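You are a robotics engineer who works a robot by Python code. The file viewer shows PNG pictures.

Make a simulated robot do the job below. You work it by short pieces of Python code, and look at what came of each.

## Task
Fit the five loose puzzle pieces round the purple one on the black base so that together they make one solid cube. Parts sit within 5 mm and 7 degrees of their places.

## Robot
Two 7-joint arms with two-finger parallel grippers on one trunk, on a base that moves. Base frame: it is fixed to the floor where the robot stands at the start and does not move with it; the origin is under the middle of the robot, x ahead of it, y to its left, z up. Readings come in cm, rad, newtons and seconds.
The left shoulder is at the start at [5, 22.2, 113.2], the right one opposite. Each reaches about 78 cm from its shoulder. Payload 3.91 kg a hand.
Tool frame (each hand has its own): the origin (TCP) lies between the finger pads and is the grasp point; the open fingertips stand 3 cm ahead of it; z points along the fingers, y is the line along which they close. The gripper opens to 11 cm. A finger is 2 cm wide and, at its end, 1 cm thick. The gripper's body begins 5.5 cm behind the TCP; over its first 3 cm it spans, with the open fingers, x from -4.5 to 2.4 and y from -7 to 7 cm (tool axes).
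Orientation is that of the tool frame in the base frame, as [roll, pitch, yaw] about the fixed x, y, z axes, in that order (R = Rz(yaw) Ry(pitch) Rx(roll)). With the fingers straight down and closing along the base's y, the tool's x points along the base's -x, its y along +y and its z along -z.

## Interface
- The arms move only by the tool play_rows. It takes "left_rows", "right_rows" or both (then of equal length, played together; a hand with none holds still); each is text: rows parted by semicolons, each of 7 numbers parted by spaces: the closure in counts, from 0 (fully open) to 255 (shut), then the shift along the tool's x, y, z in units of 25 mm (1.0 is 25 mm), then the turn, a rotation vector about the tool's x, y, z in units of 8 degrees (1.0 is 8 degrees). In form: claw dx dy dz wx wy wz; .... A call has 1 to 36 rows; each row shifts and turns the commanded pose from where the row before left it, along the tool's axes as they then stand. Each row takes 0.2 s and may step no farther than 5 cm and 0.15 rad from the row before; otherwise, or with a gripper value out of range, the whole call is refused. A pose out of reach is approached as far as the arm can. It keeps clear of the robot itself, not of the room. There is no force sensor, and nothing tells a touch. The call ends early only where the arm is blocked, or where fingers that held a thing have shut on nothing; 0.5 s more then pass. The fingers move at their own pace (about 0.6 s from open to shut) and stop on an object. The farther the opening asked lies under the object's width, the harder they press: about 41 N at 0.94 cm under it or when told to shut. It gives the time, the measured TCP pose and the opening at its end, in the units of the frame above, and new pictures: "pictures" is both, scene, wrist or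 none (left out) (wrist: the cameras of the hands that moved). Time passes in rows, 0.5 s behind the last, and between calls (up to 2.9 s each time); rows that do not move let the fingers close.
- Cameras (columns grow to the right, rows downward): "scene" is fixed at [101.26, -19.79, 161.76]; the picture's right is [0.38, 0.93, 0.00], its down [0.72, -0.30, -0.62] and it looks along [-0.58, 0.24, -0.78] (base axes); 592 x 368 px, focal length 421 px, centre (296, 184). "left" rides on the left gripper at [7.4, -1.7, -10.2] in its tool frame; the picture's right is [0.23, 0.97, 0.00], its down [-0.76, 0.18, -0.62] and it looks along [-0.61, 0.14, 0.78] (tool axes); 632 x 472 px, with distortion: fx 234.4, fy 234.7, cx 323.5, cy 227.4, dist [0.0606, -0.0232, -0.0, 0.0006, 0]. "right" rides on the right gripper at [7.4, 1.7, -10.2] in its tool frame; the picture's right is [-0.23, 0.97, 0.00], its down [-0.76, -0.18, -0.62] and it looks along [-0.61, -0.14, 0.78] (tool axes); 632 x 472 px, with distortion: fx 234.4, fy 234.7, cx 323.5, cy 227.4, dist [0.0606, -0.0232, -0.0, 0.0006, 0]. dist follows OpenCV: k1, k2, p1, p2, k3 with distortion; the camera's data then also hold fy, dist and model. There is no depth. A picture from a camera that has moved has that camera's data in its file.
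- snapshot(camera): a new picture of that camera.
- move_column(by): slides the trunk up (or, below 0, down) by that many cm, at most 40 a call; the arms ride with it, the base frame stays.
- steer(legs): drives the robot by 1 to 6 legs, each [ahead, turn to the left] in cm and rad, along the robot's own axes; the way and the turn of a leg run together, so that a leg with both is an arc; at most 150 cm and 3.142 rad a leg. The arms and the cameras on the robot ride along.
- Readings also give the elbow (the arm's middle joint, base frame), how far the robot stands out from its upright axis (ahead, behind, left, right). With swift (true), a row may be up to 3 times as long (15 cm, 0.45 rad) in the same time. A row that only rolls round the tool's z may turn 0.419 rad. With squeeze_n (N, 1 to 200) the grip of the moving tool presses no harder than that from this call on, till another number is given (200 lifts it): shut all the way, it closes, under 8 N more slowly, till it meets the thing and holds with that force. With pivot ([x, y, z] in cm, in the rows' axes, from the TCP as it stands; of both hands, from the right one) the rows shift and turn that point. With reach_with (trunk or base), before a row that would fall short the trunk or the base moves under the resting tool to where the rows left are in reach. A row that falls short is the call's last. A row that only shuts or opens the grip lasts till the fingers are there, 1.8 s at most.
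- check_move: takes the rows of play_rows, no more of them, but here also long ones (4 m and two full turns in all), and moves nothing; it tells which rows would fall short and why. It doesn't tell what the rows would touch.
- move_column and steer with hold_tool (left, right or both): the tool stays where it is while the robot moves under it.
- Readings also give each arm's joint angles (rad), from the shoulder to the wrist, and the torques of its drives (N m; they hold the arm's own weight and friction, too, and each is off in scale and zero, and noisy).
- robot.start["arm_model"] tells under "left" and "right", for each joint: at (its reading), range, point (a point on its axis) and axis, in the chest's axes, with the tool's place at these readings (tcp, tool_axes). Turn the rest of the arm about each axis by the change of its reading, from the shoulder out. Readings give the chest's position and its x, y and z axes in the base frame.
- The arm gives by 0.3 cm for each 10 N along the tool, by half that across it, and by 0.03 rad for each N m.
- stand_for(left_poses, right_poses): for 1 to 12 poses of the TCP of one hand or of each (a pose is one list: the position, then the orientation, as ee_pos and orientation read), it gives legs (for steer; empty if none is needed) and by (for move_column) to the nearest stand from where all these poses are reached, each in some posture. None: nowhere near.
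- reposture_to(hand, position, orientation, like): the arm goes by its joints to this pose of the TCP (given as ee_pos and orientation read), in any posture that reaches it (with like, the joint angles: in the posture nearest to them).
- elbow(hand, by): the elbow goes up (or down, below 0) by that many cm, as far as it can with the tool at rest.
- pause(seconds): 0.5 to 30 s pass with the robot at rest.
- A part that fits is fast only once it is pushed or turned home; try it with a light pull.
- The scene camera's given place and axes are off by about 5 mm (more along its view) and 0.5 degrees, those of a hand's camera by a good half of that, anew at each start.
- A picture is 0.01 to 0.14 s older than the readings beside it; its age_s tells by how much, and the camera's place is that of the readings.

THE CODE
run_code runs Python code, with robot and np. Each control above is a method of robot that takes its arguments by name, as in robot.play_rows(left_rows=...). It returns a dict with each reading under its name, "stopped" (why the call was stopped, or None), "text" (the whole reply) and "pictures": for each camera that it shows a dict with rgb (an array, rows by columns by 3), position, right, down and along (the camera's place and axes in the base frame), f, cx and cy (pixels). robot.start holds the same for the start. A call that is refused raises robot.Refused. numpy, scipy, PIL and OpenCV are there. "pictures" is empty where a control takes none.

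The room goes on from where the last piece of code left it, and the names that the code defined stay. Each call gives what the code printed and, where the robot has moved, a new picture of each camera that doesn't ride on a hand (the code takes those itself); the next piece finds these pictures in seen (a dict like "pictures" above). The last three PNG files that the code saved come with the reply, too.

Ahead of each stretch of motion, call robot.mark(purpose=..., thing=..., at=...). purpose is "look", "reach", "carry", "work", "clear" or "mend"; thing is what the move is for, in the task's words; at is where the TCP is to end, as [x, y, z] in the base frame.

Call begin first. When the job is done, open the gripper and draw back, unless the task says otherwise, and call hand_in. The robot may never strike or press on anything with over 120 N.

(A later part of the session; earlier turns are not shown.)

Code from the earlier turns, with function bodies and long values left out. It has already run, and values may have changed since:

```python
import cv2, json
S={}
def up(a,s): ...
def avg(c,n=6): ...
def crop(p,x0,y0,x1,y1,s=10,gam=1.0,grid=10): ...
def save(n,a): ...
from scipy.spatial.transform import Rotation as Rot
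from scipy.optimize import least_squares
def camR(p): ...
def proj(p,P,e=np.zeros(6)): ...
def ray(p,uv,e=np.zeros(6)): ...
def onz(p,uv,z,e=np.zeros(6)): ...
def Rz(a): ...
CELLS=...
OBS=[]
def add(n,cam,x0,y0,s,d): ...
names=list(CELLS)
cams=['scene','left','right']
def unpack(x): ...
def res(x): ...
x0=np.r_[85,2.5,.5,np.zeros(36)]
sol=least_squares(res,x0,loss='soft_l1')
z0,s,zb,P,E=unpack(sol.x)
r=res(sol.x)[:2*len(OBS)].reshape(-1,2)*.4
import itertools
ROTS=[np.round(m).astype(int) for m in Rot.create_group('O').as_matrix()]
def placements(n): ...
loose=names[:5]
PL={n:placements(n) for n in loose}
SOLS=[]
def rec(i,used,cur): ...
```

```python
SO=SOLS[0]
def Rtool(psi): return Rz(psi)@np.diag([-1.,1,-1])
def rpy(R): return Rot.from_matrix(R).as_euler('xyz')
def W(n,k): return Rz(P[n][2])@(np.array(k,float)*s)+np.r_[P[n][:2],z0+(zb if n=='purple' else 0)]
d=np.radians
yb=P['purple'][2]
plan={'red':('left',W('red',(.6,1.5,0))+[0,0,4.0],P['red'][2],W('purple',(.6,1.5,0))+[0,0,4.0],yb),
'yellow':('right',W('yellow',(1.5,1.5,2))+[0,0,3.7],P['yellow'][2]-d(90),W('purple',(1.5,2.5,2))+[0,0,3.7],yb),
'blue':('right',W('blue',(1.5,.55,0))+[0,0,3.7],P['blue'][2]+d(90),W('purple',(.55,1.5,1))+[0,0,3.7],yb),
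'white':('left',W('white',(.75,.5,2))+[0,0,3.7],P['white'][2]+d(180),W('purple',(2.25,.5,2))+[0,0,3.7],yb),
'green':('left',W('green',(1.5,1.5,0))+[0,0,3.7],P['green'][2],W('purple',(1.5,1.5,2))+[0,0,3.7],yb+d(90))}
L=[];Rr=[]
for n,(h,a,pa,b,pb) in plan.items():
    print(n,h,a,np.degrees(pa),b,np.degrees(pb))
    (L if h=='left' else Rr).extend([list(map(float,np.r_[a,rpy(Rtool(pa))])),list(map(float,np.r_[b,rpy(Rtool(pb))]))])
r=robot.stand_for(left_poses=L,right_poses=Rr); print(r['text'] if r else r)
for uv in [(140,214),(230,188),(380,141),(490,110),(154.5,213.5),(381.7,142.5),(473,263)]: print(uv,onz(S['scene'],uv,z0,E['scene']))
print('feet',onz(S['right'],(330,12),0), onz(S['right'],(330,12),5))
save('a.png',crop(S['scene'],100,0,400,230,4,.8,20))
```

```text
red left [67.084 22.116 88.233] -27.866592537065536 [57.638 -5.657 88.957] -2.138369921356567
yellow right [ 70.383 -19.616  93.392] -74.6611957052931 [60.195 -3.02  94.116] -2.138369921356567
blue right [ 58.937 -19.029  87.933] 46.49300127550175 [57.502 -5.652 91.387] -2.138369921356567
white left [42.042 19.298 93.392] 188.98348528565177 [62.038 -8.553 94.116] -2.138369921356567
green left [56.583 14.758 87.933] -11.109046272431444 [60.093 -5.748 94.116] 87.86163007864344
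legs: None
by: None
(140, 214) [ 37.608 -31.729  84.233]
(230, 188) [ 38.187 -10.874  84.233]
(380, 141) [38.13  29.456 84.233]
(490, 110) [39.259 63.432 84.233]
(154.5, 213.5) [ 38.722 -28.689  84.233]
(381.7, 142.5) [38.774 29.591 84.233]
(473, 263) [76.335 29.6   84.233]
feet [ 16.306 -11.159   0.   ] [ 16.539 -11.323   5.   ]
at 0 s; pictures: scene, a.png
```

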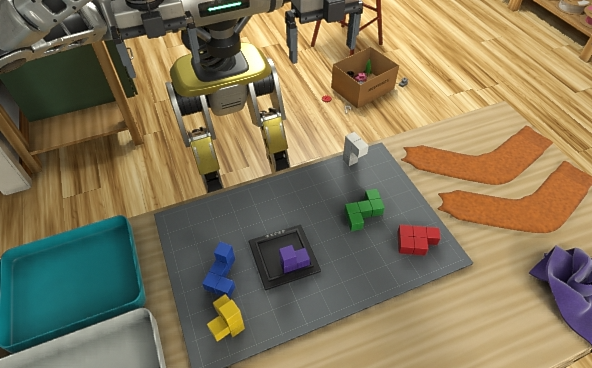

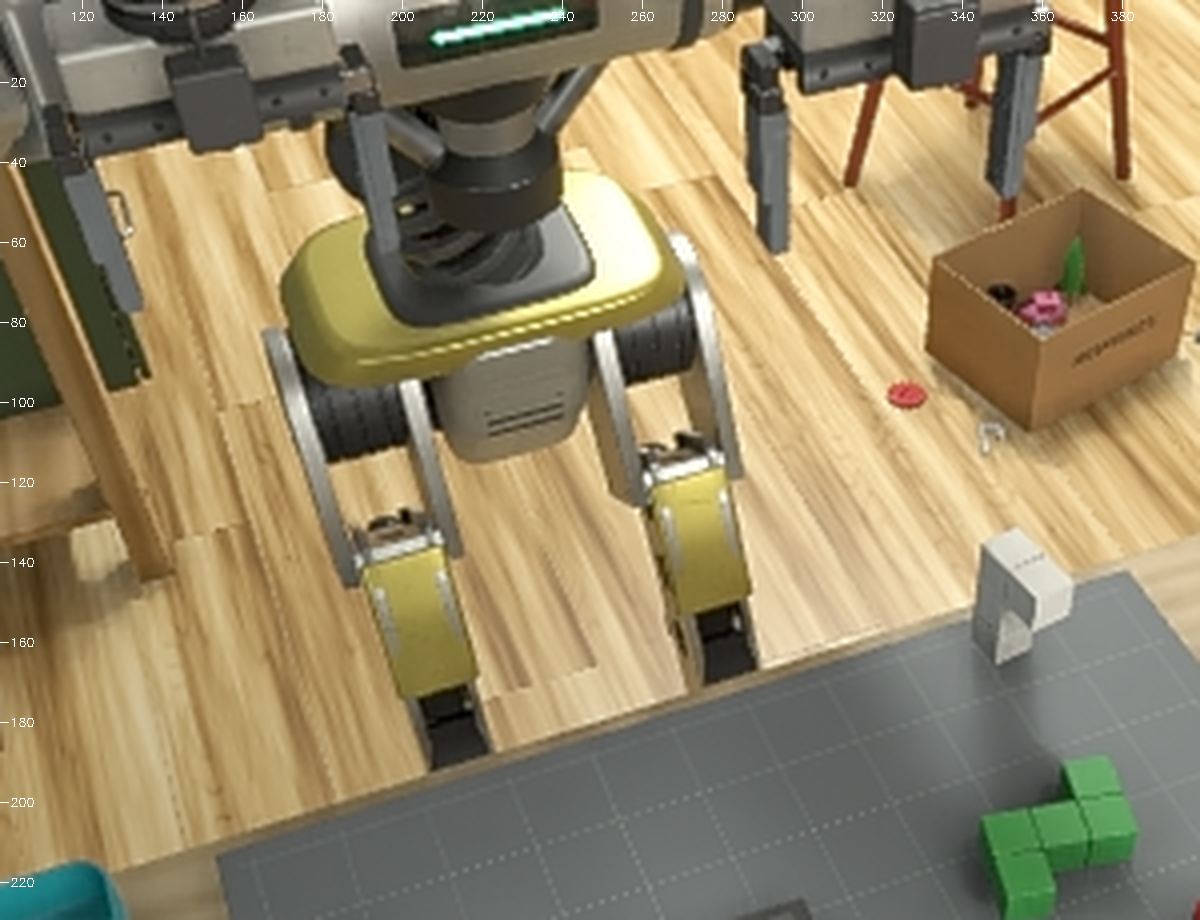

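```python
def pose(p,psi): return list(map(float,np.r_[p,rpy(Rtool(psi))]))
for n,(h,a,pa,b,pb) in plan.items():
    for tag,p_,ps in (('pick',a,pa),('place',b,pb)):
        for add_ in (0,90,180,270):
            r=robot.stand_for(**{h+'_poses':[pose(p_,ps+d(add_))]})
            print(n,tag,round(np.degrees(ps)+add_),r.get('legs'),r.get('by'))
```

```text
red pick -28 [[0.0, -1.571], [-7.5, 0.0], [0.0, 0.524]] 0.0
red pick 62 [[0.0, -1.571], [-7.5, 0.0], [0.0, 0.524]] 0.0
red pick 152 [[0.0, -1.571], [-7.5, 0.0], [0.0, 0.524]] 0.0
red pick 242 [[0.0, -1.571], [-7.5, 0.0], [0.0, 0.524]] 0.0
red place -2 [[0.0, -1.571], [7.5, 0.0], [0.0, 1.047]] 0.0
red place 88 [[0.0, -1.571], [7.5, 0.0], [0.0, 1.047]] 0.0
red place 178 [[0.0, -1.571], [7.5, 0.0], [0.0, 1.047]] 0.0
red place 268 [[0.0, -1.571], [7.5, 0.0], [0.0, 1.047]] 0.0
yellow pick -75 [[0.0, -1.571], [7.5, 0.0], [0.0, 2.618]] 0.0
yellow pick 15 [[0.0, -1.571], [7.5, 0.0], [0.0, 2.618]] 0.0
yellow pick 105 [[0.0, -1.571], [7.5, 0.0], [0.0, 2.618]] 0.0
yellow pick 195 [[0.0, -1.571], [7.5, 0.0], [0.0, 2.618]] 0.0
yellow place -2 [[0.0, 0.524]] 0.0
yellow place 88 [[0.0, 0.524]] 0.0
yellow place 178 [[0.0, 0.524]] 0.0
yellow place 268 [[0.0, 0.524]] 0.0
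blue pick 46 [[0.0, 0.524]] 0.0
blue pick 136 [[0.0, 0.524]] 0.0
blue pick 226 [[0.0, 0.524]] 0.0
blue pick 316 [[0.0, 0.524]] 0.0
blue place -2 [[0.0, 0.524]] 0.0
blue place 88 [[0.0, 0.524]] 0.0
blue place 178 [[0.0, 0.524]] 0.0
blue place 268 [[0.0, 0.524]] 0.0
white pick 189 [] 0.0
white pick 279 [] 0.0
white pick 369 [] 0.0
white pick 459 [] 0.0
white place -2 [[0.0, -1.047]] 0.0
white place 88 [[0.0, -1.047]] 0.0
white place 178 [[0.0, -1.047]] 0.0
white place 268 [[0.0, -1.047]] 0.0
green pick -11 [[0.0, -0.262]] 0.0
green pick 79 [[0.0, -0.262]] 0.0
green pick 169 [[0.0, -0.262]] 0.0
green pick 259 [[0.0, -0.262]] 0.0
green place 88 [[0.0, -1.571], [7.5, 0.0], [0.0, 1.047]] 0.0
green place 178 [[0.0, -1.571], [7.5, 0.0], [0.0, 1.047]] 0.0
green place 268 [[0.0, -1.571], [7.5, 0.0], [0.0, 1.047]] 0.0
green place 358 [[0.0, -1.571], [7.5, 0.0], [0.0, 1.047]] 0.0
at 0 s; pictures: scene
```

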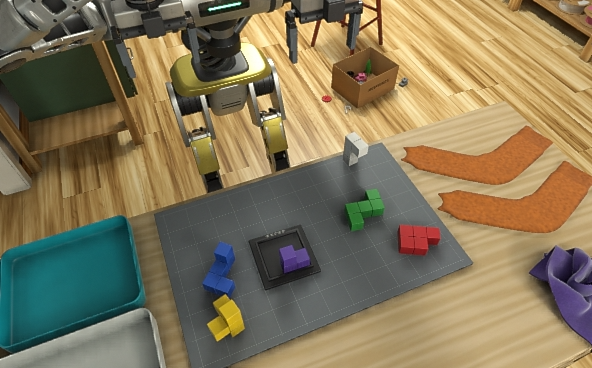

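```python
AM=robot.start['arm_model']
def fk(h,q,full=False):
    m=AM[h]; R=np.eye(3); t=np.zeros(3); pts=[]
    for i in range(7):
        a=np.array(m['axis'][i]); a/=np.linalg.norm(a); p=np.array(m['point'][i])
        pts.append(R@p+t)
        Ri=Rot.from_rotvec(a*(q[i]-m['at'][i])).as_matrix()
        t=R@(p-Ri@p)+t; R=R@Ri
    out=(R@np.array(m['tcp'])+t, R@np.array(m['tool_axes']).T)
    return out+(pts,) if full else out
def ik(h,p,R,q0,chest):
    lo,hi=np.array(AM[h]['range']).T
    def f(q):
        a,B=fk(h,q); return np.r_[a+chest-p,20*Rot.from_matrix(B@R.T).as_rotvec(),.05*(q-q0)]
    r=least_squares(f,np.clip(q0,lo+.03,hi-.03),bounds=(lo+.02,hi-.02)); return r.x,np.linalg.norm(r.fun[:6])
def simpath(h,wps,chest):
    q=np.array(AM[h]['at']); p,R=fk(h,q); p=p+chest; ps=0
    for nm,p1,ps1 in wps:
        worst=0
        for t in np.linspace(0,1,9)[1:]:
            q,e=ik(h,p+(p1-p)*t,Rtool(ps+(ps1-ps)*t),q,chest); worst=max(worst,e)
        p,ps=p1,ps1; print(h,nm,q,round(worst,2),'elbow',fk(h,q,True)[2][3]+chest)
chest=np.array([13,0,113.2])
for h in('left','right'):
    w=[]
    for n,(hh,a,pa,b,pb) in plan.items():
        if hh==h: w+=[(n+' pick',a,pa),(n+' over',b+[0,0,9],pb),(n+' place',b,pb)]
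    simpath(h,w,chest)
save('a.png',crop(S['right'],150,0,632,190,3,.8,20))
for uv in [(330,12),(316,16),(348,7)]: print([onz(S['right'],uv,z) for z in (0,40,70)])
for uv in [(300,92),(450,52),(560,22),(220,112)]: print(uv,[onz(S['right'],uv,z) for z in (0,40,70)])
```

```text
left red pick [ 1.575  0.613 -1.785  1.275 -1.505  1.369 -2.973] 0.0 elbow [ 43.473  37.733 112.876]
left red over [ 1.747  0.036 -1.682  1.327 -1.374  1.513 -1.903] 0.0 elbow [ 47.387  21.297 118.22 ]
left red place [ 1.599  0.021 -1.789  1.319 -1.488  1.367 -1.893] 0.0 elbow [ 47.794  20.881 113.613]
left white pick [ 1.878  1.023 -1.938  2.428 -1.544  1.384  1.53 ] 0.0 elbow [ 34.504  46.658 117.678]
left white over [ 1.777 -0.158 -1.583  0.901 -1.383  1.662 -2.113] 0.0 elbow [ 46.464  15.566 119.126]
left white place [ 1.625 -0.138 -1.672  0.966 -1.464  1.512 -2.081] 0.0 elbow [ 47.168  16.143 114.592]
left green pick [ 1.582  0.672 -1.791  1.789 -1.609  1.36  -2.216] 0.0 elbow [ 42.512  39.212 113.029]
left green over [ 1.831 -0.014 -1.651  1.15  -1.3    1.602 -0.451] 0.0 elbow [ 46.772  19.82  120.686]
left green place [ 1.686 -0.006 -1.747  1.204 -1.398  1.449 -0.419] 0.0 elbow [ 47.589  20.076 116.282]
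right yellow pick [ 1.545  0.474 -1.549  1.067 -1.596  1.568 -1.246] 0.0 elbow [ 45.379 -34.034 112.526]
right yellow over [ 1.698  0.268 -1.454  1.409 -1.473  1.738 -1.948] 0.0 elbow [ 46.96  -28.181 117.129]
right yellow place [ 1.551  0.287 -1.545  1.457 -1.592  1.588 -1.935] 0.0 elbow [ 47.101 -28.739 112.662]
right blue pick [ 1.619  0.739 -1.841  1.71  -1.572  1.331 -2.982] 0.12 elbow [ 41.3   -40.831 113.788]
right blue over [ 1.835  0.394 -1.712  1.62  -1.329  1.522 -1.901] 0.0 elbow [ 45.333 -31.809 120.313]
right blue place [ 1.688  0.385 -1.813  1.637 -1.473  1.367 -1.875] 0.0 elbow [ 46.174 -31.591 116.038]
[array([ 16.306, -11.159,   0.   ]), array([ 18.169, -12.466,  40.   ]), array([ 19.567, -13.446,  70.   ])]
[array([ 16.165, -16.781,   0.   ]), array([ 18.073, -16.314,  40.   ]), array([ 19.504, -15.963,  70.   ])]
[array([16.532, -4.073,  0.   ]), array([18.324, -7.617, 40.   ]), array([ 19.668, -10.274,  70.   ])]
(300, 92) [array([ 39.382, -30.406,   0.   ]), array([ 33.962, -25.638,  40.   ]), array([ 29.898, -22.063,  70.   ])]
(450, 52) [array([40.294, 35.783,  0.   ]), array([34.587, 19.661, 40.   ]), array([30.306,  7.569, 70.   ])]
(560, 22) [array([40.241, 77.458,  0.   ]), array([34.55 , 48.183, 40.   ]), array([30.282, 26.227, 70.   ])]
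(220, 112) [array([ 38.973, -71.007,   0.   ]), array([ 33.683, -53.426,  40.   ]), array([ 29.715, -40.239,  70.   ])]
at 0 s; pictures: a.png
```

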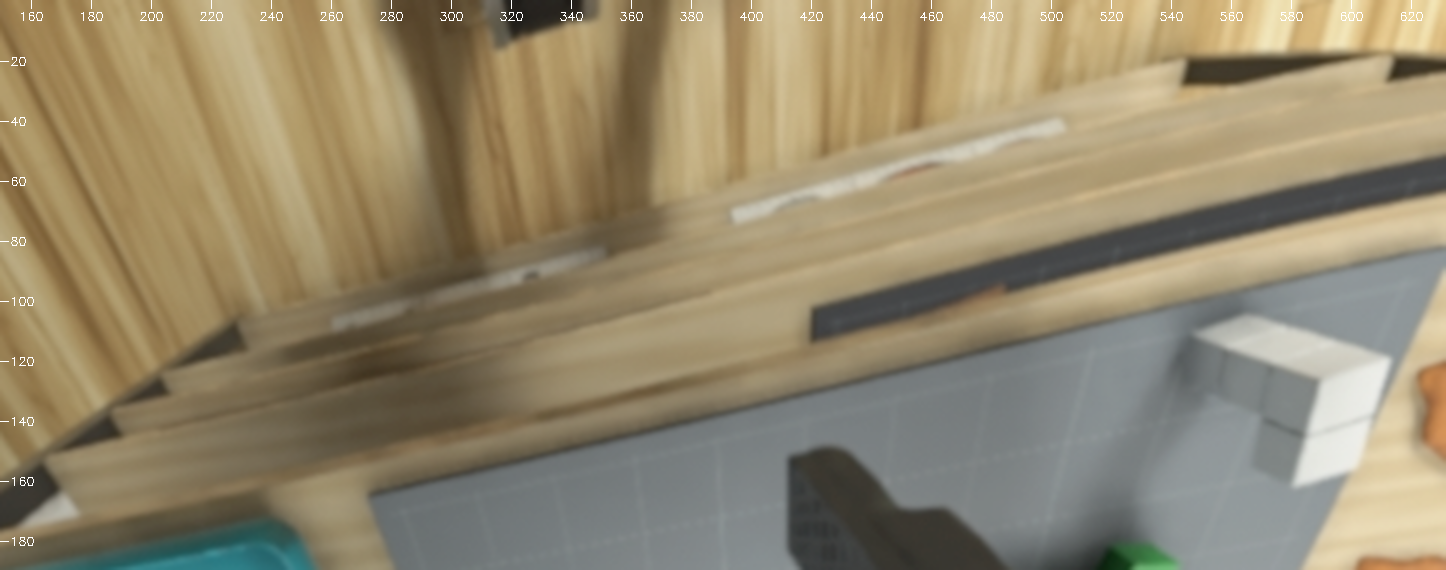

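```python
VIEWS=[('scene',S['scene'],None),('left',S['left'],robot.start),('right',S['right'],robot.start)]
robot.mark(purpose='reach',thing='red puzzle piece',at=[50.6,11.7,117.7])
r=robot.steer(legs=[[12,0]]); print(r['text']); LAST=r
S2={c:avg(c) for c in cams}
save('a.png',up(S2['left']['rgb'],2)); save('b.png',up(S2['right']['rgb'],2))
```

```text
clock: 4.3
left_ee_pos: [46.11, 11.74, 117.57]
left_orientation: [-3.14, 0.002, -3.139]
left_finger_gap: 10.98
left_joint angles: [2.154, 0.564, -1.534, 1.665, -1.031, 1.852, -1.951]
left_joint torques: [12.29, -0.91, 5.0, -1.88, 0.07, -0.07, 0.04]
left_elbow: [34.16, 36.46, 127.45]
right_ee_pos: [37.01, -17.09, 116.41]
right_orientation: [3.141, 0.0, -3.139]
right_finger_gap: 10.99
right_joint angles: [1.962, 0.805, -1.164, 2.063, -0.955, 2.004, -1.686]
right_joint torques: [7.82, -2.02, 4.25, -3.45, -0.11, -0.07, 0.12]
right_elbow: [32.53, -42.29, 122.07]
trunk travel left (down, up): [-37.4, 10.8]
robot x, y, heading: [7.49, -0.35, 0.002]
stands out: [43.2, 29.3, 42.5, 49.2]
chest position: [7.59, 0.06, 113.15]
chest axes: [[1.0, 0.0015, 0.0], [-0.0015, 1.0, 0.0], [0.0, 0.0, 1.0]]
stopped in leg 1: the robot was blocked (the scanner: something stands in the base's way); the commanded pose is now the measured one
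at 4 s; pictures: scene, a.png, b.png
```

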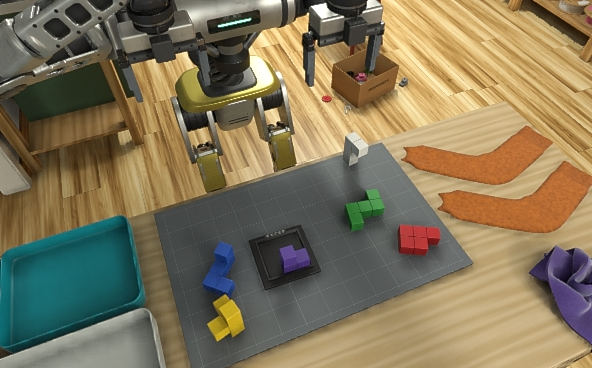

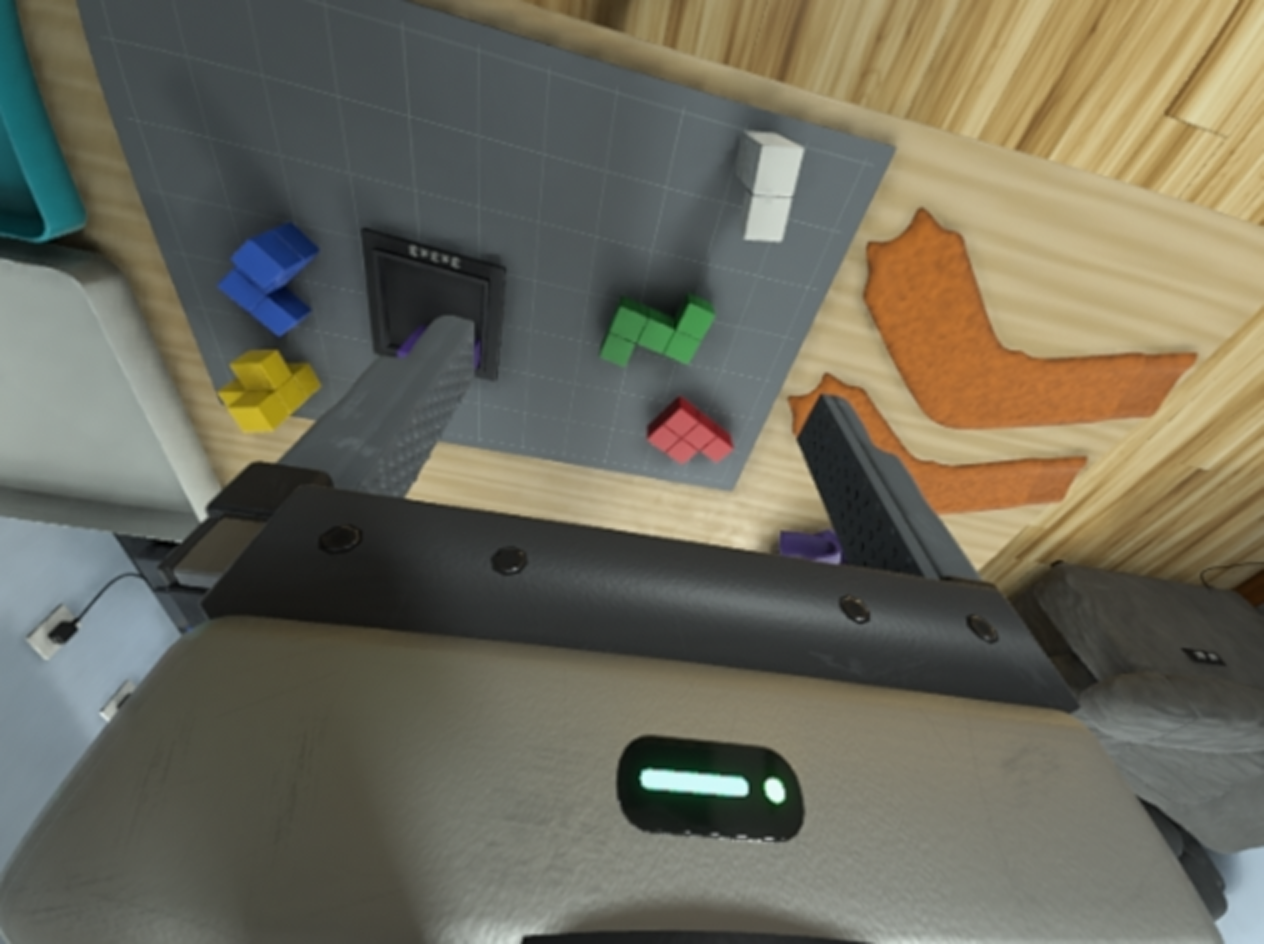

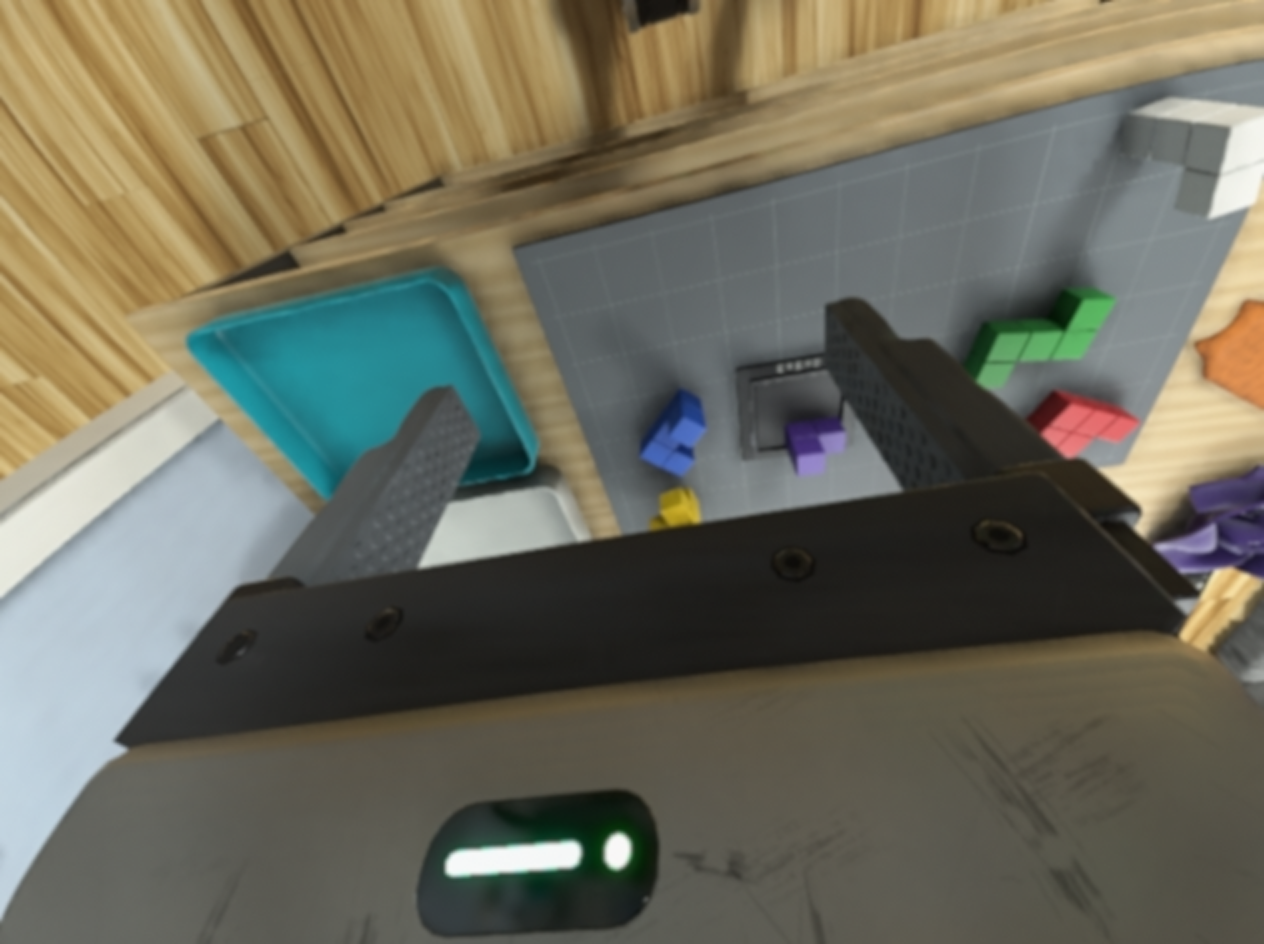

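```python
from scipy.spatial.transform import Slerp
from scipy.interpolate import PchipInterpolator
def RT(psi,lean=0): # lean>0: fingers point toward heading psi (wrist drawn back)
    return Rz(psi)@Rot.from_euler('y',-lean).as_matrix()@np.diag([-1.,1,-1])
def meas(r,h): return np.array(r[h+'_ee_pos'],float),Rot.from_euler('xyz',r[h+'_orientation']).as_matrix()
CMD={h:meas(LAST,h) for h in('left','right')}
CLAW={'left':0,'right':0}
def gap2c(g): return int(round(255*(1-g/11)))
def path(h,keys,v=3.5,w=.14,n=None,start=None):
    """keys: list of (p,R). smooth path, eased, returns list of poses"""
    K=[start or CMD[h]]+list(keys); Ps=np.array([k[0] for k in K],float); Rs=Rot.from_matrix([k[1] for k in K])
    seg=[max(np.linalg.norm(Ps[i+1]-Ps[i])/v,(Rs[i].inv()*Rs[i+1]).magnitude()/w,1e-3) for i in range(len(keys))]
    T=np.r_[0,np.cumsum(seg)]; f=PchipInterpolator(T,Ps) if len(K)>2 else (lambda t:Ps[0]+(Ps[1]-Ps[0])*t/T[-1]); sl=Slerp(T,Rs)
    m=1
    while True:
        wt=np.minimum(1,np.minimum(np.arange(1,m+1),np.arange(m,0,-1))/3.)
        if wt.sum()>=T[-1] and (n is None or m>=n): break
        m+=1
    ts=np.minimum(np.cumsum(wt)/wt.sum()*T[-1],T[-1])
    return [(np.array(f(t)),sl(t).as_matrix()) for t in ts]
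def rows(h,poses,claw=None,start=None):
    p,R=start or CMD[h]; out=[]
    if claw is None: claw=CLAW[h]
    cl=claw if hasattr(claw,'__len__') else [claw]*len(poses)
    for (p1,R1),c in zip(poses,cl):
        dp=R.T@(p1-p)/2.5; dw=np.degrees(Rot.from_matrix(R.T@R1).as_rotvec())/8
        out.append('%d '%c+' '.join('%.5f'%x for x in np.r_[dp,dw])); p,R=p1,R1
    return '; '.join(out),cl[-1]
LOG=[]
def play(left=None,right=None,lc=None,rc=None,**kw):
    global LAST
    a={};cl={}
    for h,ps,c in(('left',left,lc),('right',right,rc)):
        if ps is not None: a[h+'_rows'],cl[h]=rows(h,ps,c)
    r=robot.play_rows(**a,**kw); LAST=r
    for h,ps in(('left',left),('right',right)):
        if ps is None: continue
        CMD[h]=ps[-1]; CLAW[h]=cl[h]; p,R=meas(r,h)
        print(h,'pos',p,'err',p-CMD[h][0],'rot err deg',np.degrees(Rot.from_matrix(R@CMD[h][1].T).as_rotvec()),'gap',r[h+'_finger_gap'],'\n  q',r[h+'_joint angles'],'tau',r[h+'_joint torques'])
        LOG.append((h,CMD[h],r))
        if r['stopped']: CMD[h]=(p,R)
    print('stopped:',r['stopped'],'t',r['clock'],'chest',r['chest position']); return r
def check(h,keys):
    print(robot.check_move(**{h+'_rows':rows(h,keys)[0]})['text'])
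h,a,pa,b,pb=plan['red']
check('left',[(a+[0,0,7],RT(pa)),(a,RT(pa)),(a+[0,0,9],RT(pa)),(b+[0,0,9],RT(pb)),(b,RT(pb))])
h,a,pa,b,pb=plan['yellow']
check('right',[(np.array([55,-20,108]),RT(d(-80))),(a+[0,0,7],RT(pa-d(90),d(-15))),(a,RT(pa-d(90),d(-15))),(a+[0,0,8],RT(pa-d(90),d(-15))),(b+[0,0,8],RT(pb-d(90),d(-15))),(b,RT(pb-d(90),d(-15)))])
h,a,pa,b,pb=plan['white']
check('left',[(np.array([50,15,108]),RT(d(90))),(a+[0,0,7],RT(pa,d(15))),(a,RT(pa,d(15))),(a+[0,0,8],RT(pa,d(15))),(np.array([52,5,105]),RT(d(90),d(15))),(b+[0,0,10],RT(pb,d(15))),(b,RT(pb,d(15)))])
```

```text
left hand would fall short: row 1, 2, 3 (row 1: joint 7 at its end (1 is at the shoulder); short by 3.5 cm and 0.052 rad; another posture of the arm reaches the last pose; with reach_with the robot looks for a place from which the rows are in reach)
every row is in reach
every row is in reach
at 4 s; pictures: scene
```

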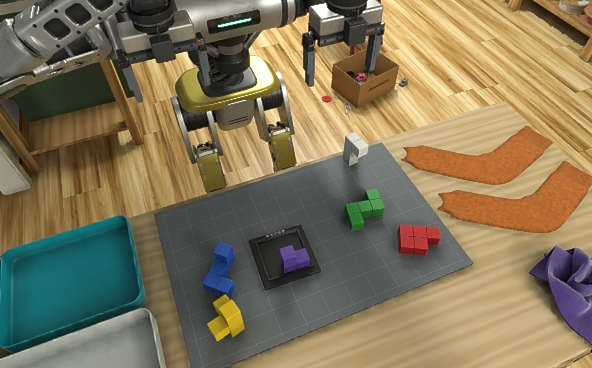

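```python
h,a,pa,b,pb=plan['red']; pa+=np.pi; pb+=np.pi
check('left',[(a+[0,0,7],RT(pa)),(a,RT(pa)),(a+[0,0,9],RT(pa)),(b+[0,0,9],RT(pb)),(b,RT(pb))])
ps=path('left',[(a+[0,0,6],RT(pa))]); print(len(ps))
t=robot.check_move(left_rows=rows('left',ps)[0])['text']; print(t)
VIEWS+=[('left',S2['left'],LAST),('right',S2['right'],LAST)]
if 'every row' in t:
    robot.mark(purpose='reach',thing='red puzzle piece',at=list(map(float,a)))
    play(left=ps)
    V=avg('left'); VIEWS.append(('left',V,LAST)); save('a.png',up(V['rgb'][:300],2.5))
    print({k:v for k,v in V.items() if k!='rgb'})
```

```text
every row is in reach
21
every row is in reach
left pos [67.   22.12 94.34] err [-0.084  0.004  0.107] rot err deg [-0.233  0.123  0.078] gap 10.98 
  q [1.763, 0.391, -2.037, 0.887, -1.176, 1.391, -0.07] tau [17.48, -0.97, 4.25, -1.75, 0.14, 0.0, 0.1]
stopped: None t 9.0 chest [7.54, 0.03, 113.28]
{'position': array([ 74.27,  20.16, 104.57]), 'right': array([-0.253, -0.967,  0.004]), 'down': array([-0.754,  0.2  ,  0.626]), 'along': array([-0.607,  0.155, -0.78 ]), 'f': 234.4, 'cx': 323.5, 'cy': 227.4, 'fy': 234.7, 'dist': array([ 0.061, -0.023, -0.   ,  0.001,  0.   ]), 'model': 'radial', 'age_s': 0.034}
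at 9 s; pictures: scene, a.png
```

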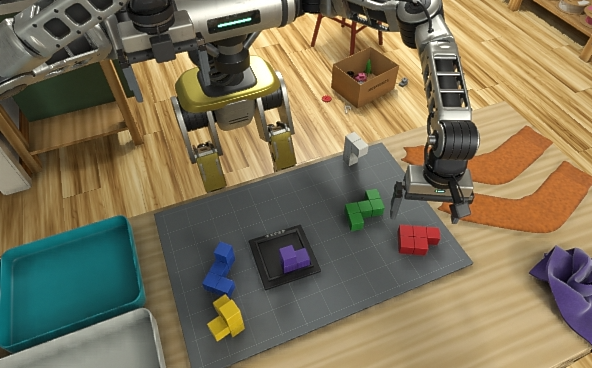

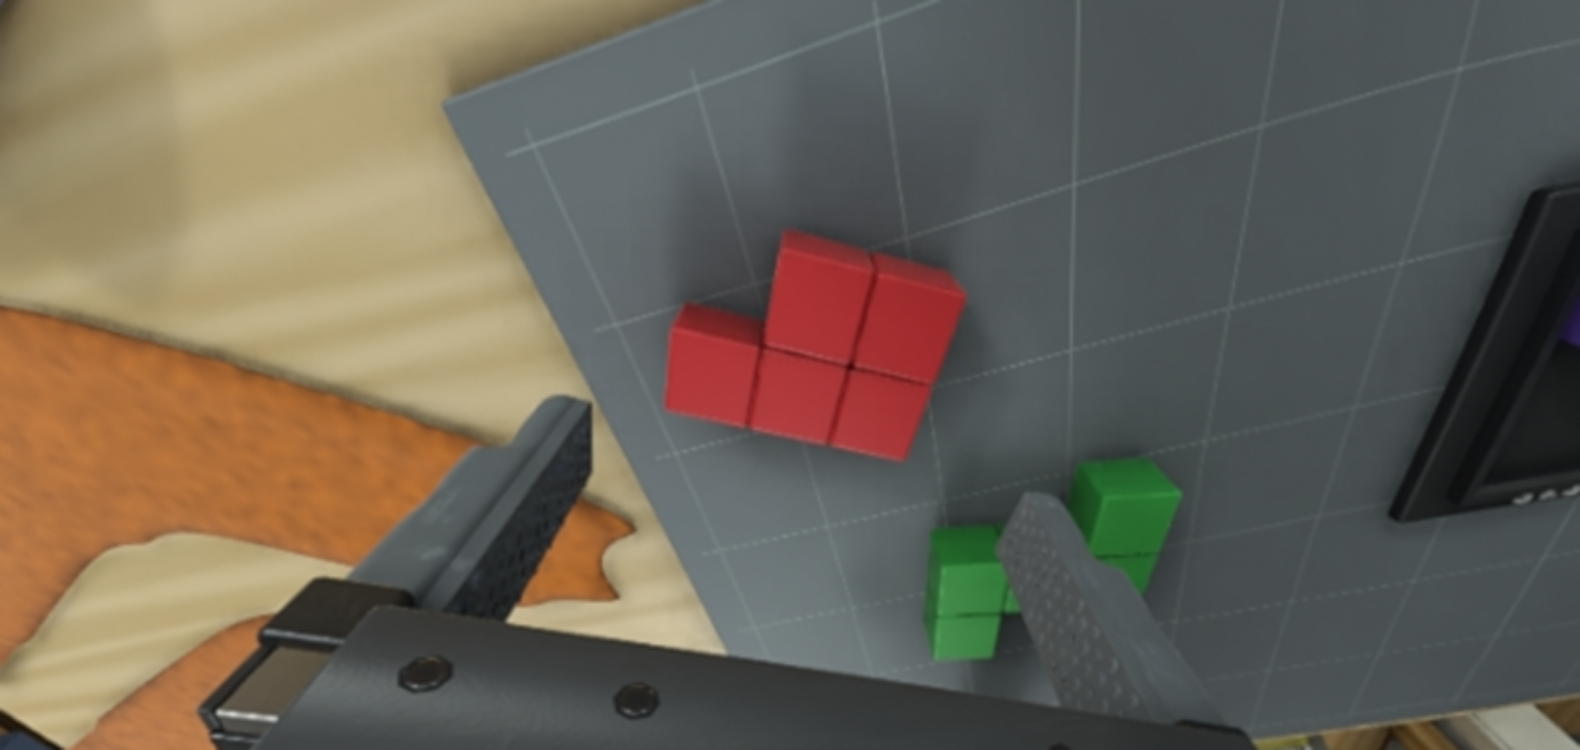

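```python
for uv in [(533,146),(697,86),(878,20),(1075,185),(1262,126),(1460,70),(1072,350),(1232,307),(1402,263),(1070,473)]:
    print(uv,onz(V,np.array(uv)/2.5,z0,E['left']),onz(V,np.array(uv)/2.5,z0+.5))
for uv in [(190+745/9,220+810/9),(190+960/9,220+722/9),(190+1052/9,220+937/9),(190+830/9,220+1030/9),(330+645/9,125+795/9),(330+455/9,125+510/9),(330+440/9,125+203/9),(140+95/4,110+425/4)]:
    print(onz(S['scene'],uv,z0,E['scene']))
save('a.png',crop(V,255,80,400,195,9,.8))
```

```text
(533, 146) [75.379 27.919 84.233] [74.852 27.613 84.733]
(697, 86) [75.437 22.952 84.233] [74.921 22.878 84.733]
(878, 20) [75.446 18.01  84.233] [74.943 18.166 84.733]
(1075, 185) [70.488 13.061 84.233] [70.23  13.436 84.733]
(1262, 126) [70.52   8.132 84.233] [70.274  8.736 84.733]
(1460, 70) [70.512  3.225 84.233] [70.279  4.057 84.733]
(1072, 350) [65.576 13.009 84.233] [65.551 13.376 84.733]
(1232, 307) [65.608  8.045 84.233] [65.594  8.644 84.733]
(1402, 263) [65.608  3.212 84.233] [65.606  4.037 84.733]
(1070, 473) [60.577 12.976 84.233] [60.792 13.332 84.733]
[ 69.984 -11.948  84.233]
[69.912 -6.981 84.233]
[74.984 -7.009 84.233]
[ 75.02  -11.967  84.233]
[59.964 22.622 84.233]
[50.096 22.824 84.233]
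[40.078 28.029 84.233]
[ 40.27  -26.913  84.233]
at 9 s; pictures: a.png
```

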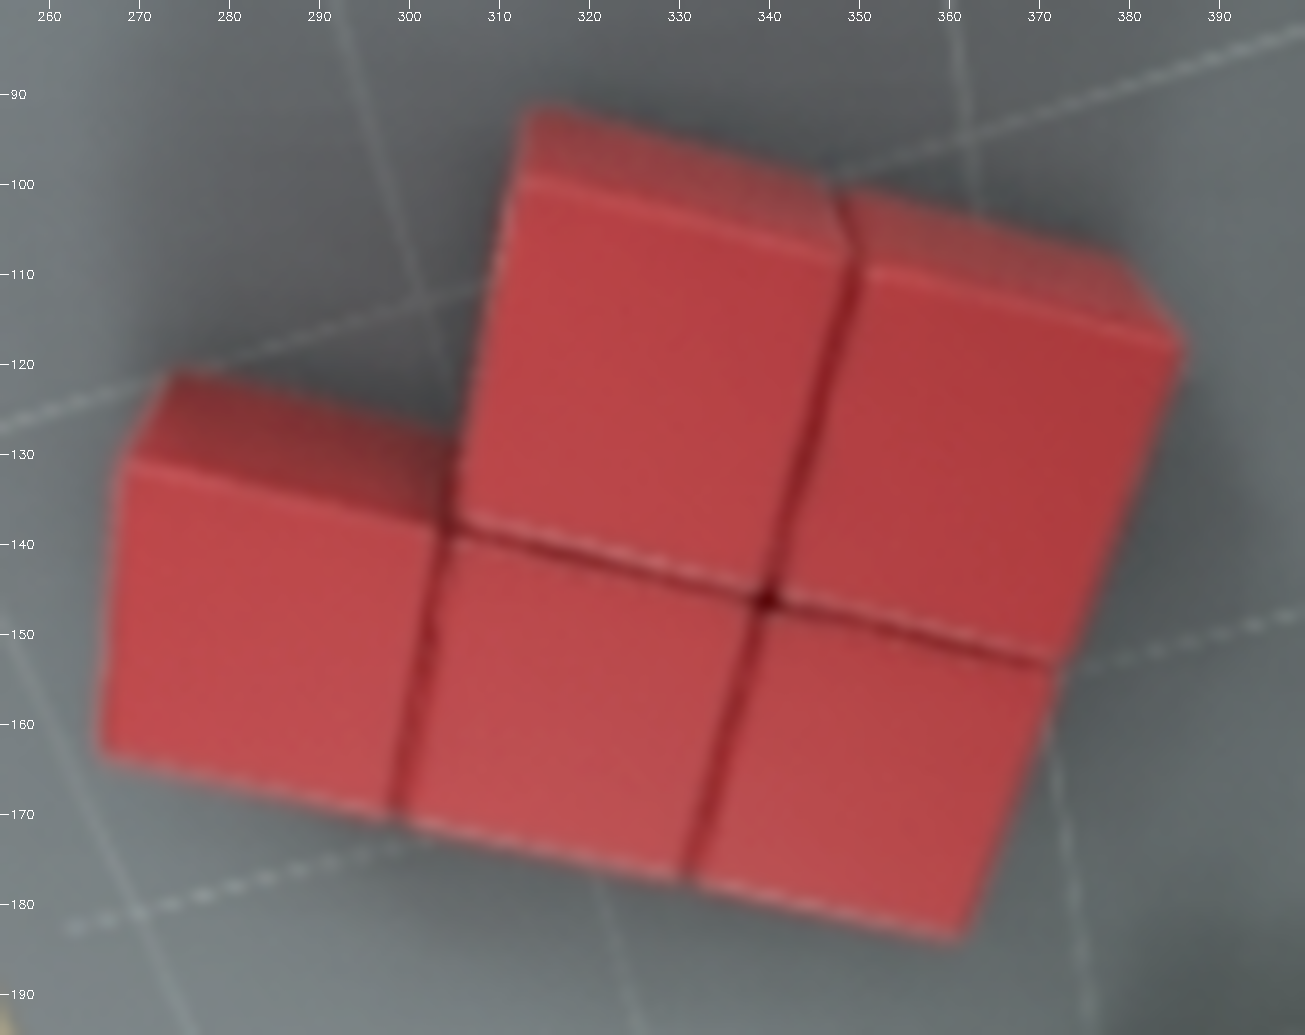

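```python
from scipy.ndimage import map_coordinates, gaussian_filter
def T4(p,R): T=np.eye(4); T[:3,:3]=R; T[:3,3]=p; return T
def ex(e): return T4(e[:3],Rot.from_rotvec(e[3:]).as_matrix())
def lg(T): return np.r_[T[:3,3],Rot.from_matrix(T[:3,:3]).as_rotvec()]
inv=np.linalg.inv
def ap(T,X): return np.asarray(X,float)@T[:3,:3].T+T[:3,3]
def pj(p,T,X):
    q=ap(inv(T),np.atleast_2d(X)); z=np.maximum(q[:,2],1e-3)
    x=q[:,0]/z; y=q[:,1]/z
    if 'dist' in p:
        k1,k2,p1,p2,k3=p['dist']; r2=np.minimum(x*x+y*y,3.3); dd=1+k1*r2+k2*r2**2
        x,y=x*dd+p2*(r2+2*x*x), y*dd+2*p2*x*y
    return np.c_[p['f']*x+p['cx'],p.get('fy',p['f'])*y+p['cy']]
def samp(img,uv):
    c=[uv[...,1]-.5,uv[...,0]-.5]
    return np.stack([map_coordinates(img[...,k],c,order=1,mode='nearest') for k in range(3)],-1)
def Tnom(p): return T4(p['position'],camR(p))
# mat frame: origin at grid crossing (40.1,-27)
GP=[];GD=[]
for i in range(8):
    for y in np.arange(0,55,5):
        for o in(1.25,2.5,3.75): GP.append((5*i,y+o,0));GD.append((0,1,0))
for j in range(12):
    for x in np.arange(0,35,5):
        for o in(1.25,2.5,3.75): GP.append((x+o,5*j,0));GD.append((1,0,0))
GP=np.array(GP,float);GD=np.array(GD,float)
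def bodyok(cam,uv):
    if cam=='left': return uv[:,1]<238+(uv[:,0]-150)*.14
    if cam=='right': return uv[:,1]<292-(uv[:,0]-115)*.15
    return np.ones(len(uv),bool)
def fitgrid(cam,p,T,Ws=(7,4,2.5,2.5),show=None):
    img=p['rgb'].astype(float); H,Wd=img.shape[:2]
    for Wn in Ws:
        al=np.linspace(-.6,.6,9)
        U=np.stack([pj(p,T,GP+a_*GD) for a_ in al],1); u=U[:,4]
        t=U[:,-1]-U[:,0]; t/=np.linalg.norm(t,axis=1)[:,None]+1e-9; n=np.c_[-t[:,1],t[:,0]]
        offs=np.arange(-Wn-2.5,Wn+2.51,.25)
        C=samp(img,U[:,:,None,:]+offs[None,None,:,None]*n[:,None,None,:]).mean(1)
        g=gaussian_filter(C.mean(-1),(0,2)); k=10
        rd=g[:,k:-k]-.5*(g[:,:-2*k]+g[:,2*k:]); o=offs[k:-k]
        j=rd.argmax(1); jj=np.clip(j,1,len(o)-2); I=np.arange(len(j))
        a_,b_,c_=rd[I,jj-1],rd[I,jj],rd[I,jj+1]; off=o[jj]+.25*.5*(a_-c_)/np.minimum(a_-2*b_+c_,-1e-6)
        sat=(C.max(-1)-C.min(-1)).max(1)
        ok=(j==jj)&(b_>2.5)&(np.abs(g[I,jj]-g[I,jj+2*k])<b_*.8+1)&(sat<26)&(g.min(1)>45)&(np.ptp(g,axis=1)<45)&(u[:,0]>6)&(u[:,0]<Wd-6)&(u[:,1]>6)&(u[:,1]<H-6)&bodyok(cam,u)&(ap(inv(T),GP)[:,2]>3)
        m=(u+off[:,None]*n)[ok]; nn=n[ok]; X=GP[ok]
        f=lambda e:((pj(p,T@ex(e),X)-m)*nn).sum(1)
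        so=least_squares(f,np.zeros(6),loss='cauchy',f_scale=Wn/8,x_scale=[1,1,1,.03,.03,.03]); T=T@ex(so.x)
    rr=so.fun; inl=np.abs(rr)<.7
    print(' grid',cam,'n',inl.sum(),'/',len(rr),'rms %.3f'%rr[inl].std(),'sd',np.sqrt(np.diag(inv(so.jac.T@so.jac)))*rr[inl].std())
    if show:
        a=up(p['rgb'],2).copy()
        for q,e_,n_ in zip(m,rr,nn): cv2.line(a,tuple((q*2).astype(int)),tuple((q*2+n_*e_*20).astype(int)),(255,0,0),2)
        save(show,a)
    return T,(X[inl],m[inl],nn[inl])
TM=T4([40.2,-27,z0],np.eye(3))
VW=[]
for i,(cam,p,r) in enumerate(VIEWS):
    T,ob=fitgrid(cam,p,inv(TM)@Tnom(p)@ex(E[cam]),Ws=(7,4,2.5,2.5) if i==5 else (3,2.5,2),show={0:'a.png',3:'b.png',5:'c.png'}.get(i))
    VW.append(dict(cam=cam,p=p,r=r,T=T,ob=ob))
    print(lg(inv(Tnom(p))@TM@T))
    if r: print('  mount',lg(inv(T4(*meas(r,cam)))@Tnom(p)))
```

```text
grid scene n 332 / 334 rms 0.115 sd [0.036 0.041 0.011 0.    0.    0.   ]
[ 0.151 -0.136 -0.758  0.009 -0.001  0.005]
 grid left n 228 / 230 rms 0.158 sd [0.028 0.039 0.017 0.001 0.    0.   ]
[ 0.062  0.069 -0.814 -0.003 -0.002  0.003]
  mount [  7.355  -1.927 -10.277  -0.57   -0.451   1.291]
 grid right n 86 / 87 rms 0.118 sd [0.043 0.073 0.028 0.002 0.001 0.   ]
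[ 0.131  0.362  0.209  0.003  0.002 -0.002]
  mount [  7.257   1.858 -10.379  -0.48   -0.603   1.724]
 grid left n 256 / 257 rms 0.144 sd [0.025 0.027 0.013 0.001 0.    0.   ]
[ 0.027  0.059 -0.812 -0.005 -0.004  0.005]
  mount [  7.364  -1.877 -10.402  -0.568  -0.447   1.287]
 grid right n 156 / 157 rms 0.149 sd [0.027 0.064 0.031 0.001 0.001 0.   ]
[ 0.084  0.098 -0.021  0.     0.002 -0.002]
  mount [  6.995   1.864 -10.309  -0.478  -0.602   1.724]
 grid left n 154 / 156 rms 0.153 sd [0.009 0.01  0.006 0.    0.    0.   ]
[-0.059  0.254 -0.741 -0.    -0.002  0.006]
  mount [  7.345  -1.608 -10.237  -0.569  -0.452   1.287]
at 9 s; pictures: a.png, b.png, c.png
```

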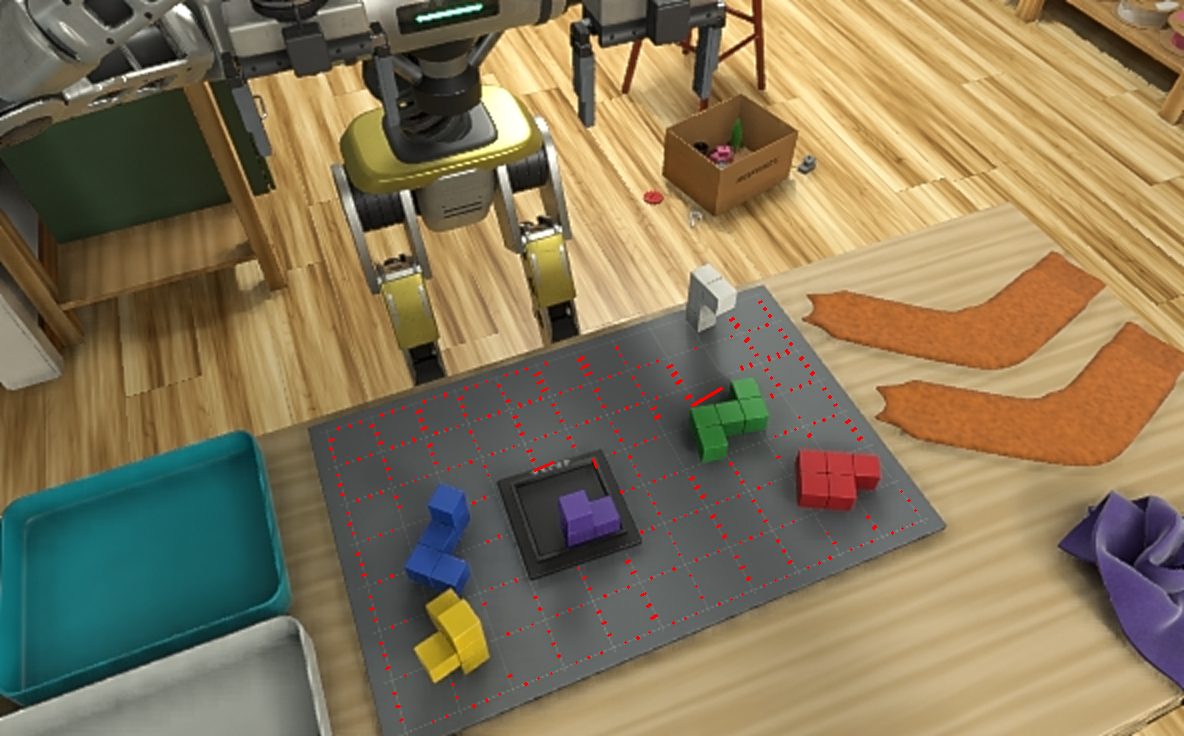

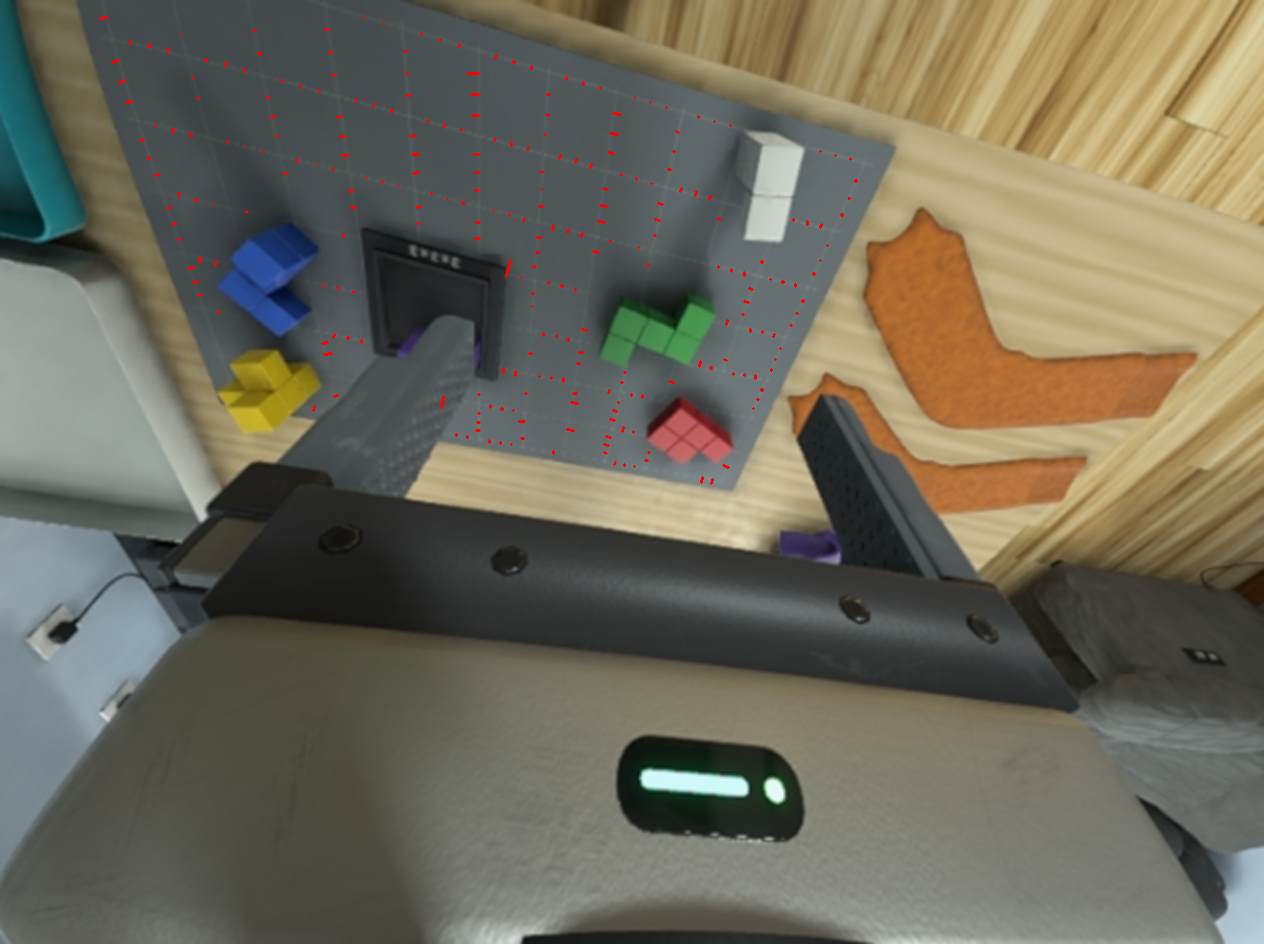

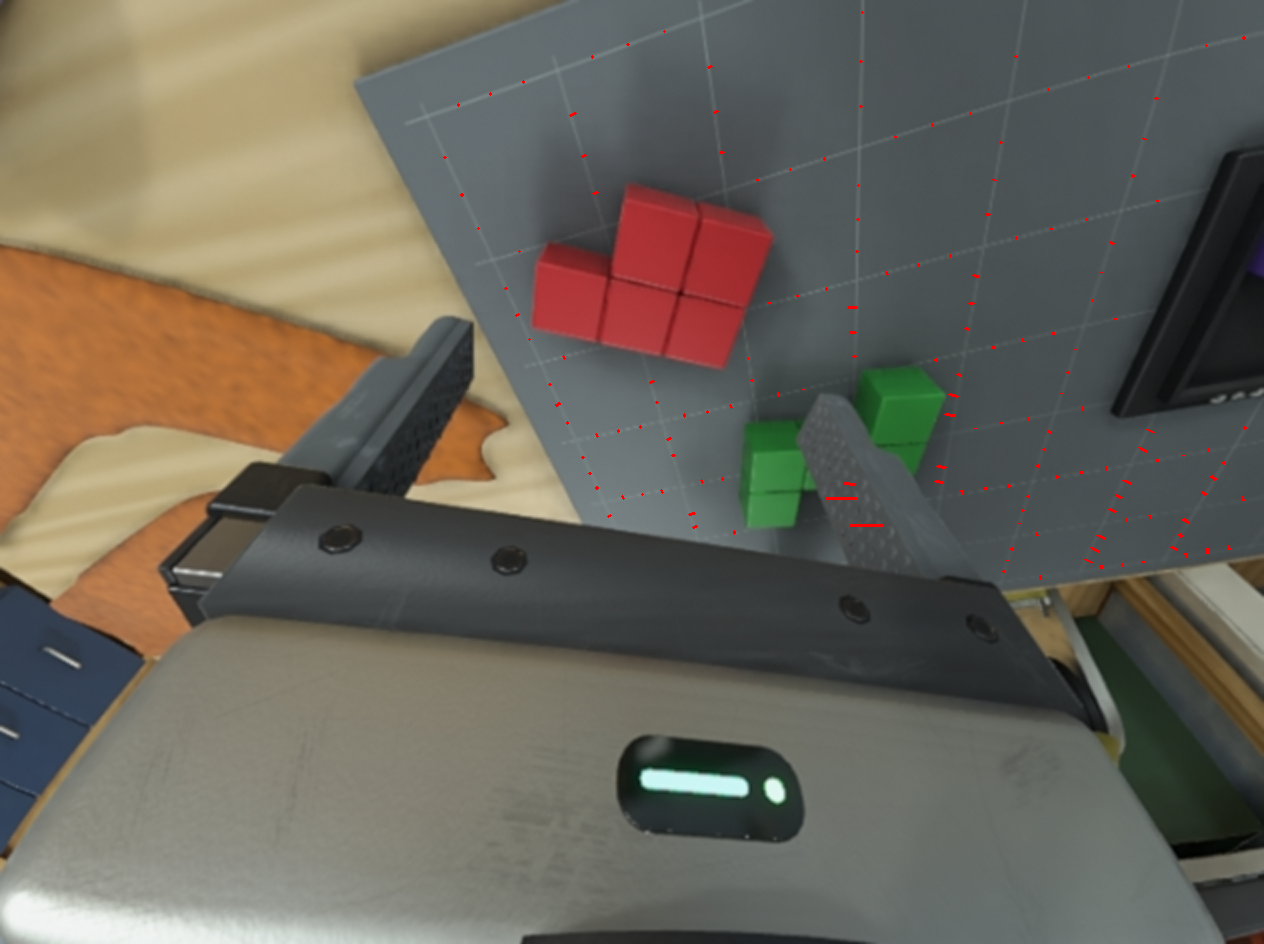

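```python
M0={}
for h in('left','right'):
    Rm=Rot.from_matrix([meas(v['r'],h)[1].T@camR(v['p']) for v in VW if v['cam']==h]).mean().as_matrix()
    M0[h]=T4([7.4,-1.7 if h=='left' else 1.7,-10.2],Rm)
    print(h,pj(S[h],M0[h],[[1,-5.49,3],[-1,-5.49,3],[1,5.49,3],[-1,5.49,3]]))
save('a.png',np.hstack([crop(V,205,145,255,205,13,.7),crop(S2['left'],385,180,435,240,13,.7)]))
save('b.png',np.hstack([crop(S2['right'],200,180,250,240,13,.7),crop(S2['right'],395,135,445,195,13,.7)]))
```

```text
left [[233.975 157.294]
 [234.326 187.45 ]
 [409.538 194.772]
 [396.437 219.141]]
right [[237.377 195.177]
 [250.488 219.498]
 [412.852 157.294]
 [412.557 187.456]]
at 9 s; pictures: a.png, b.png
```

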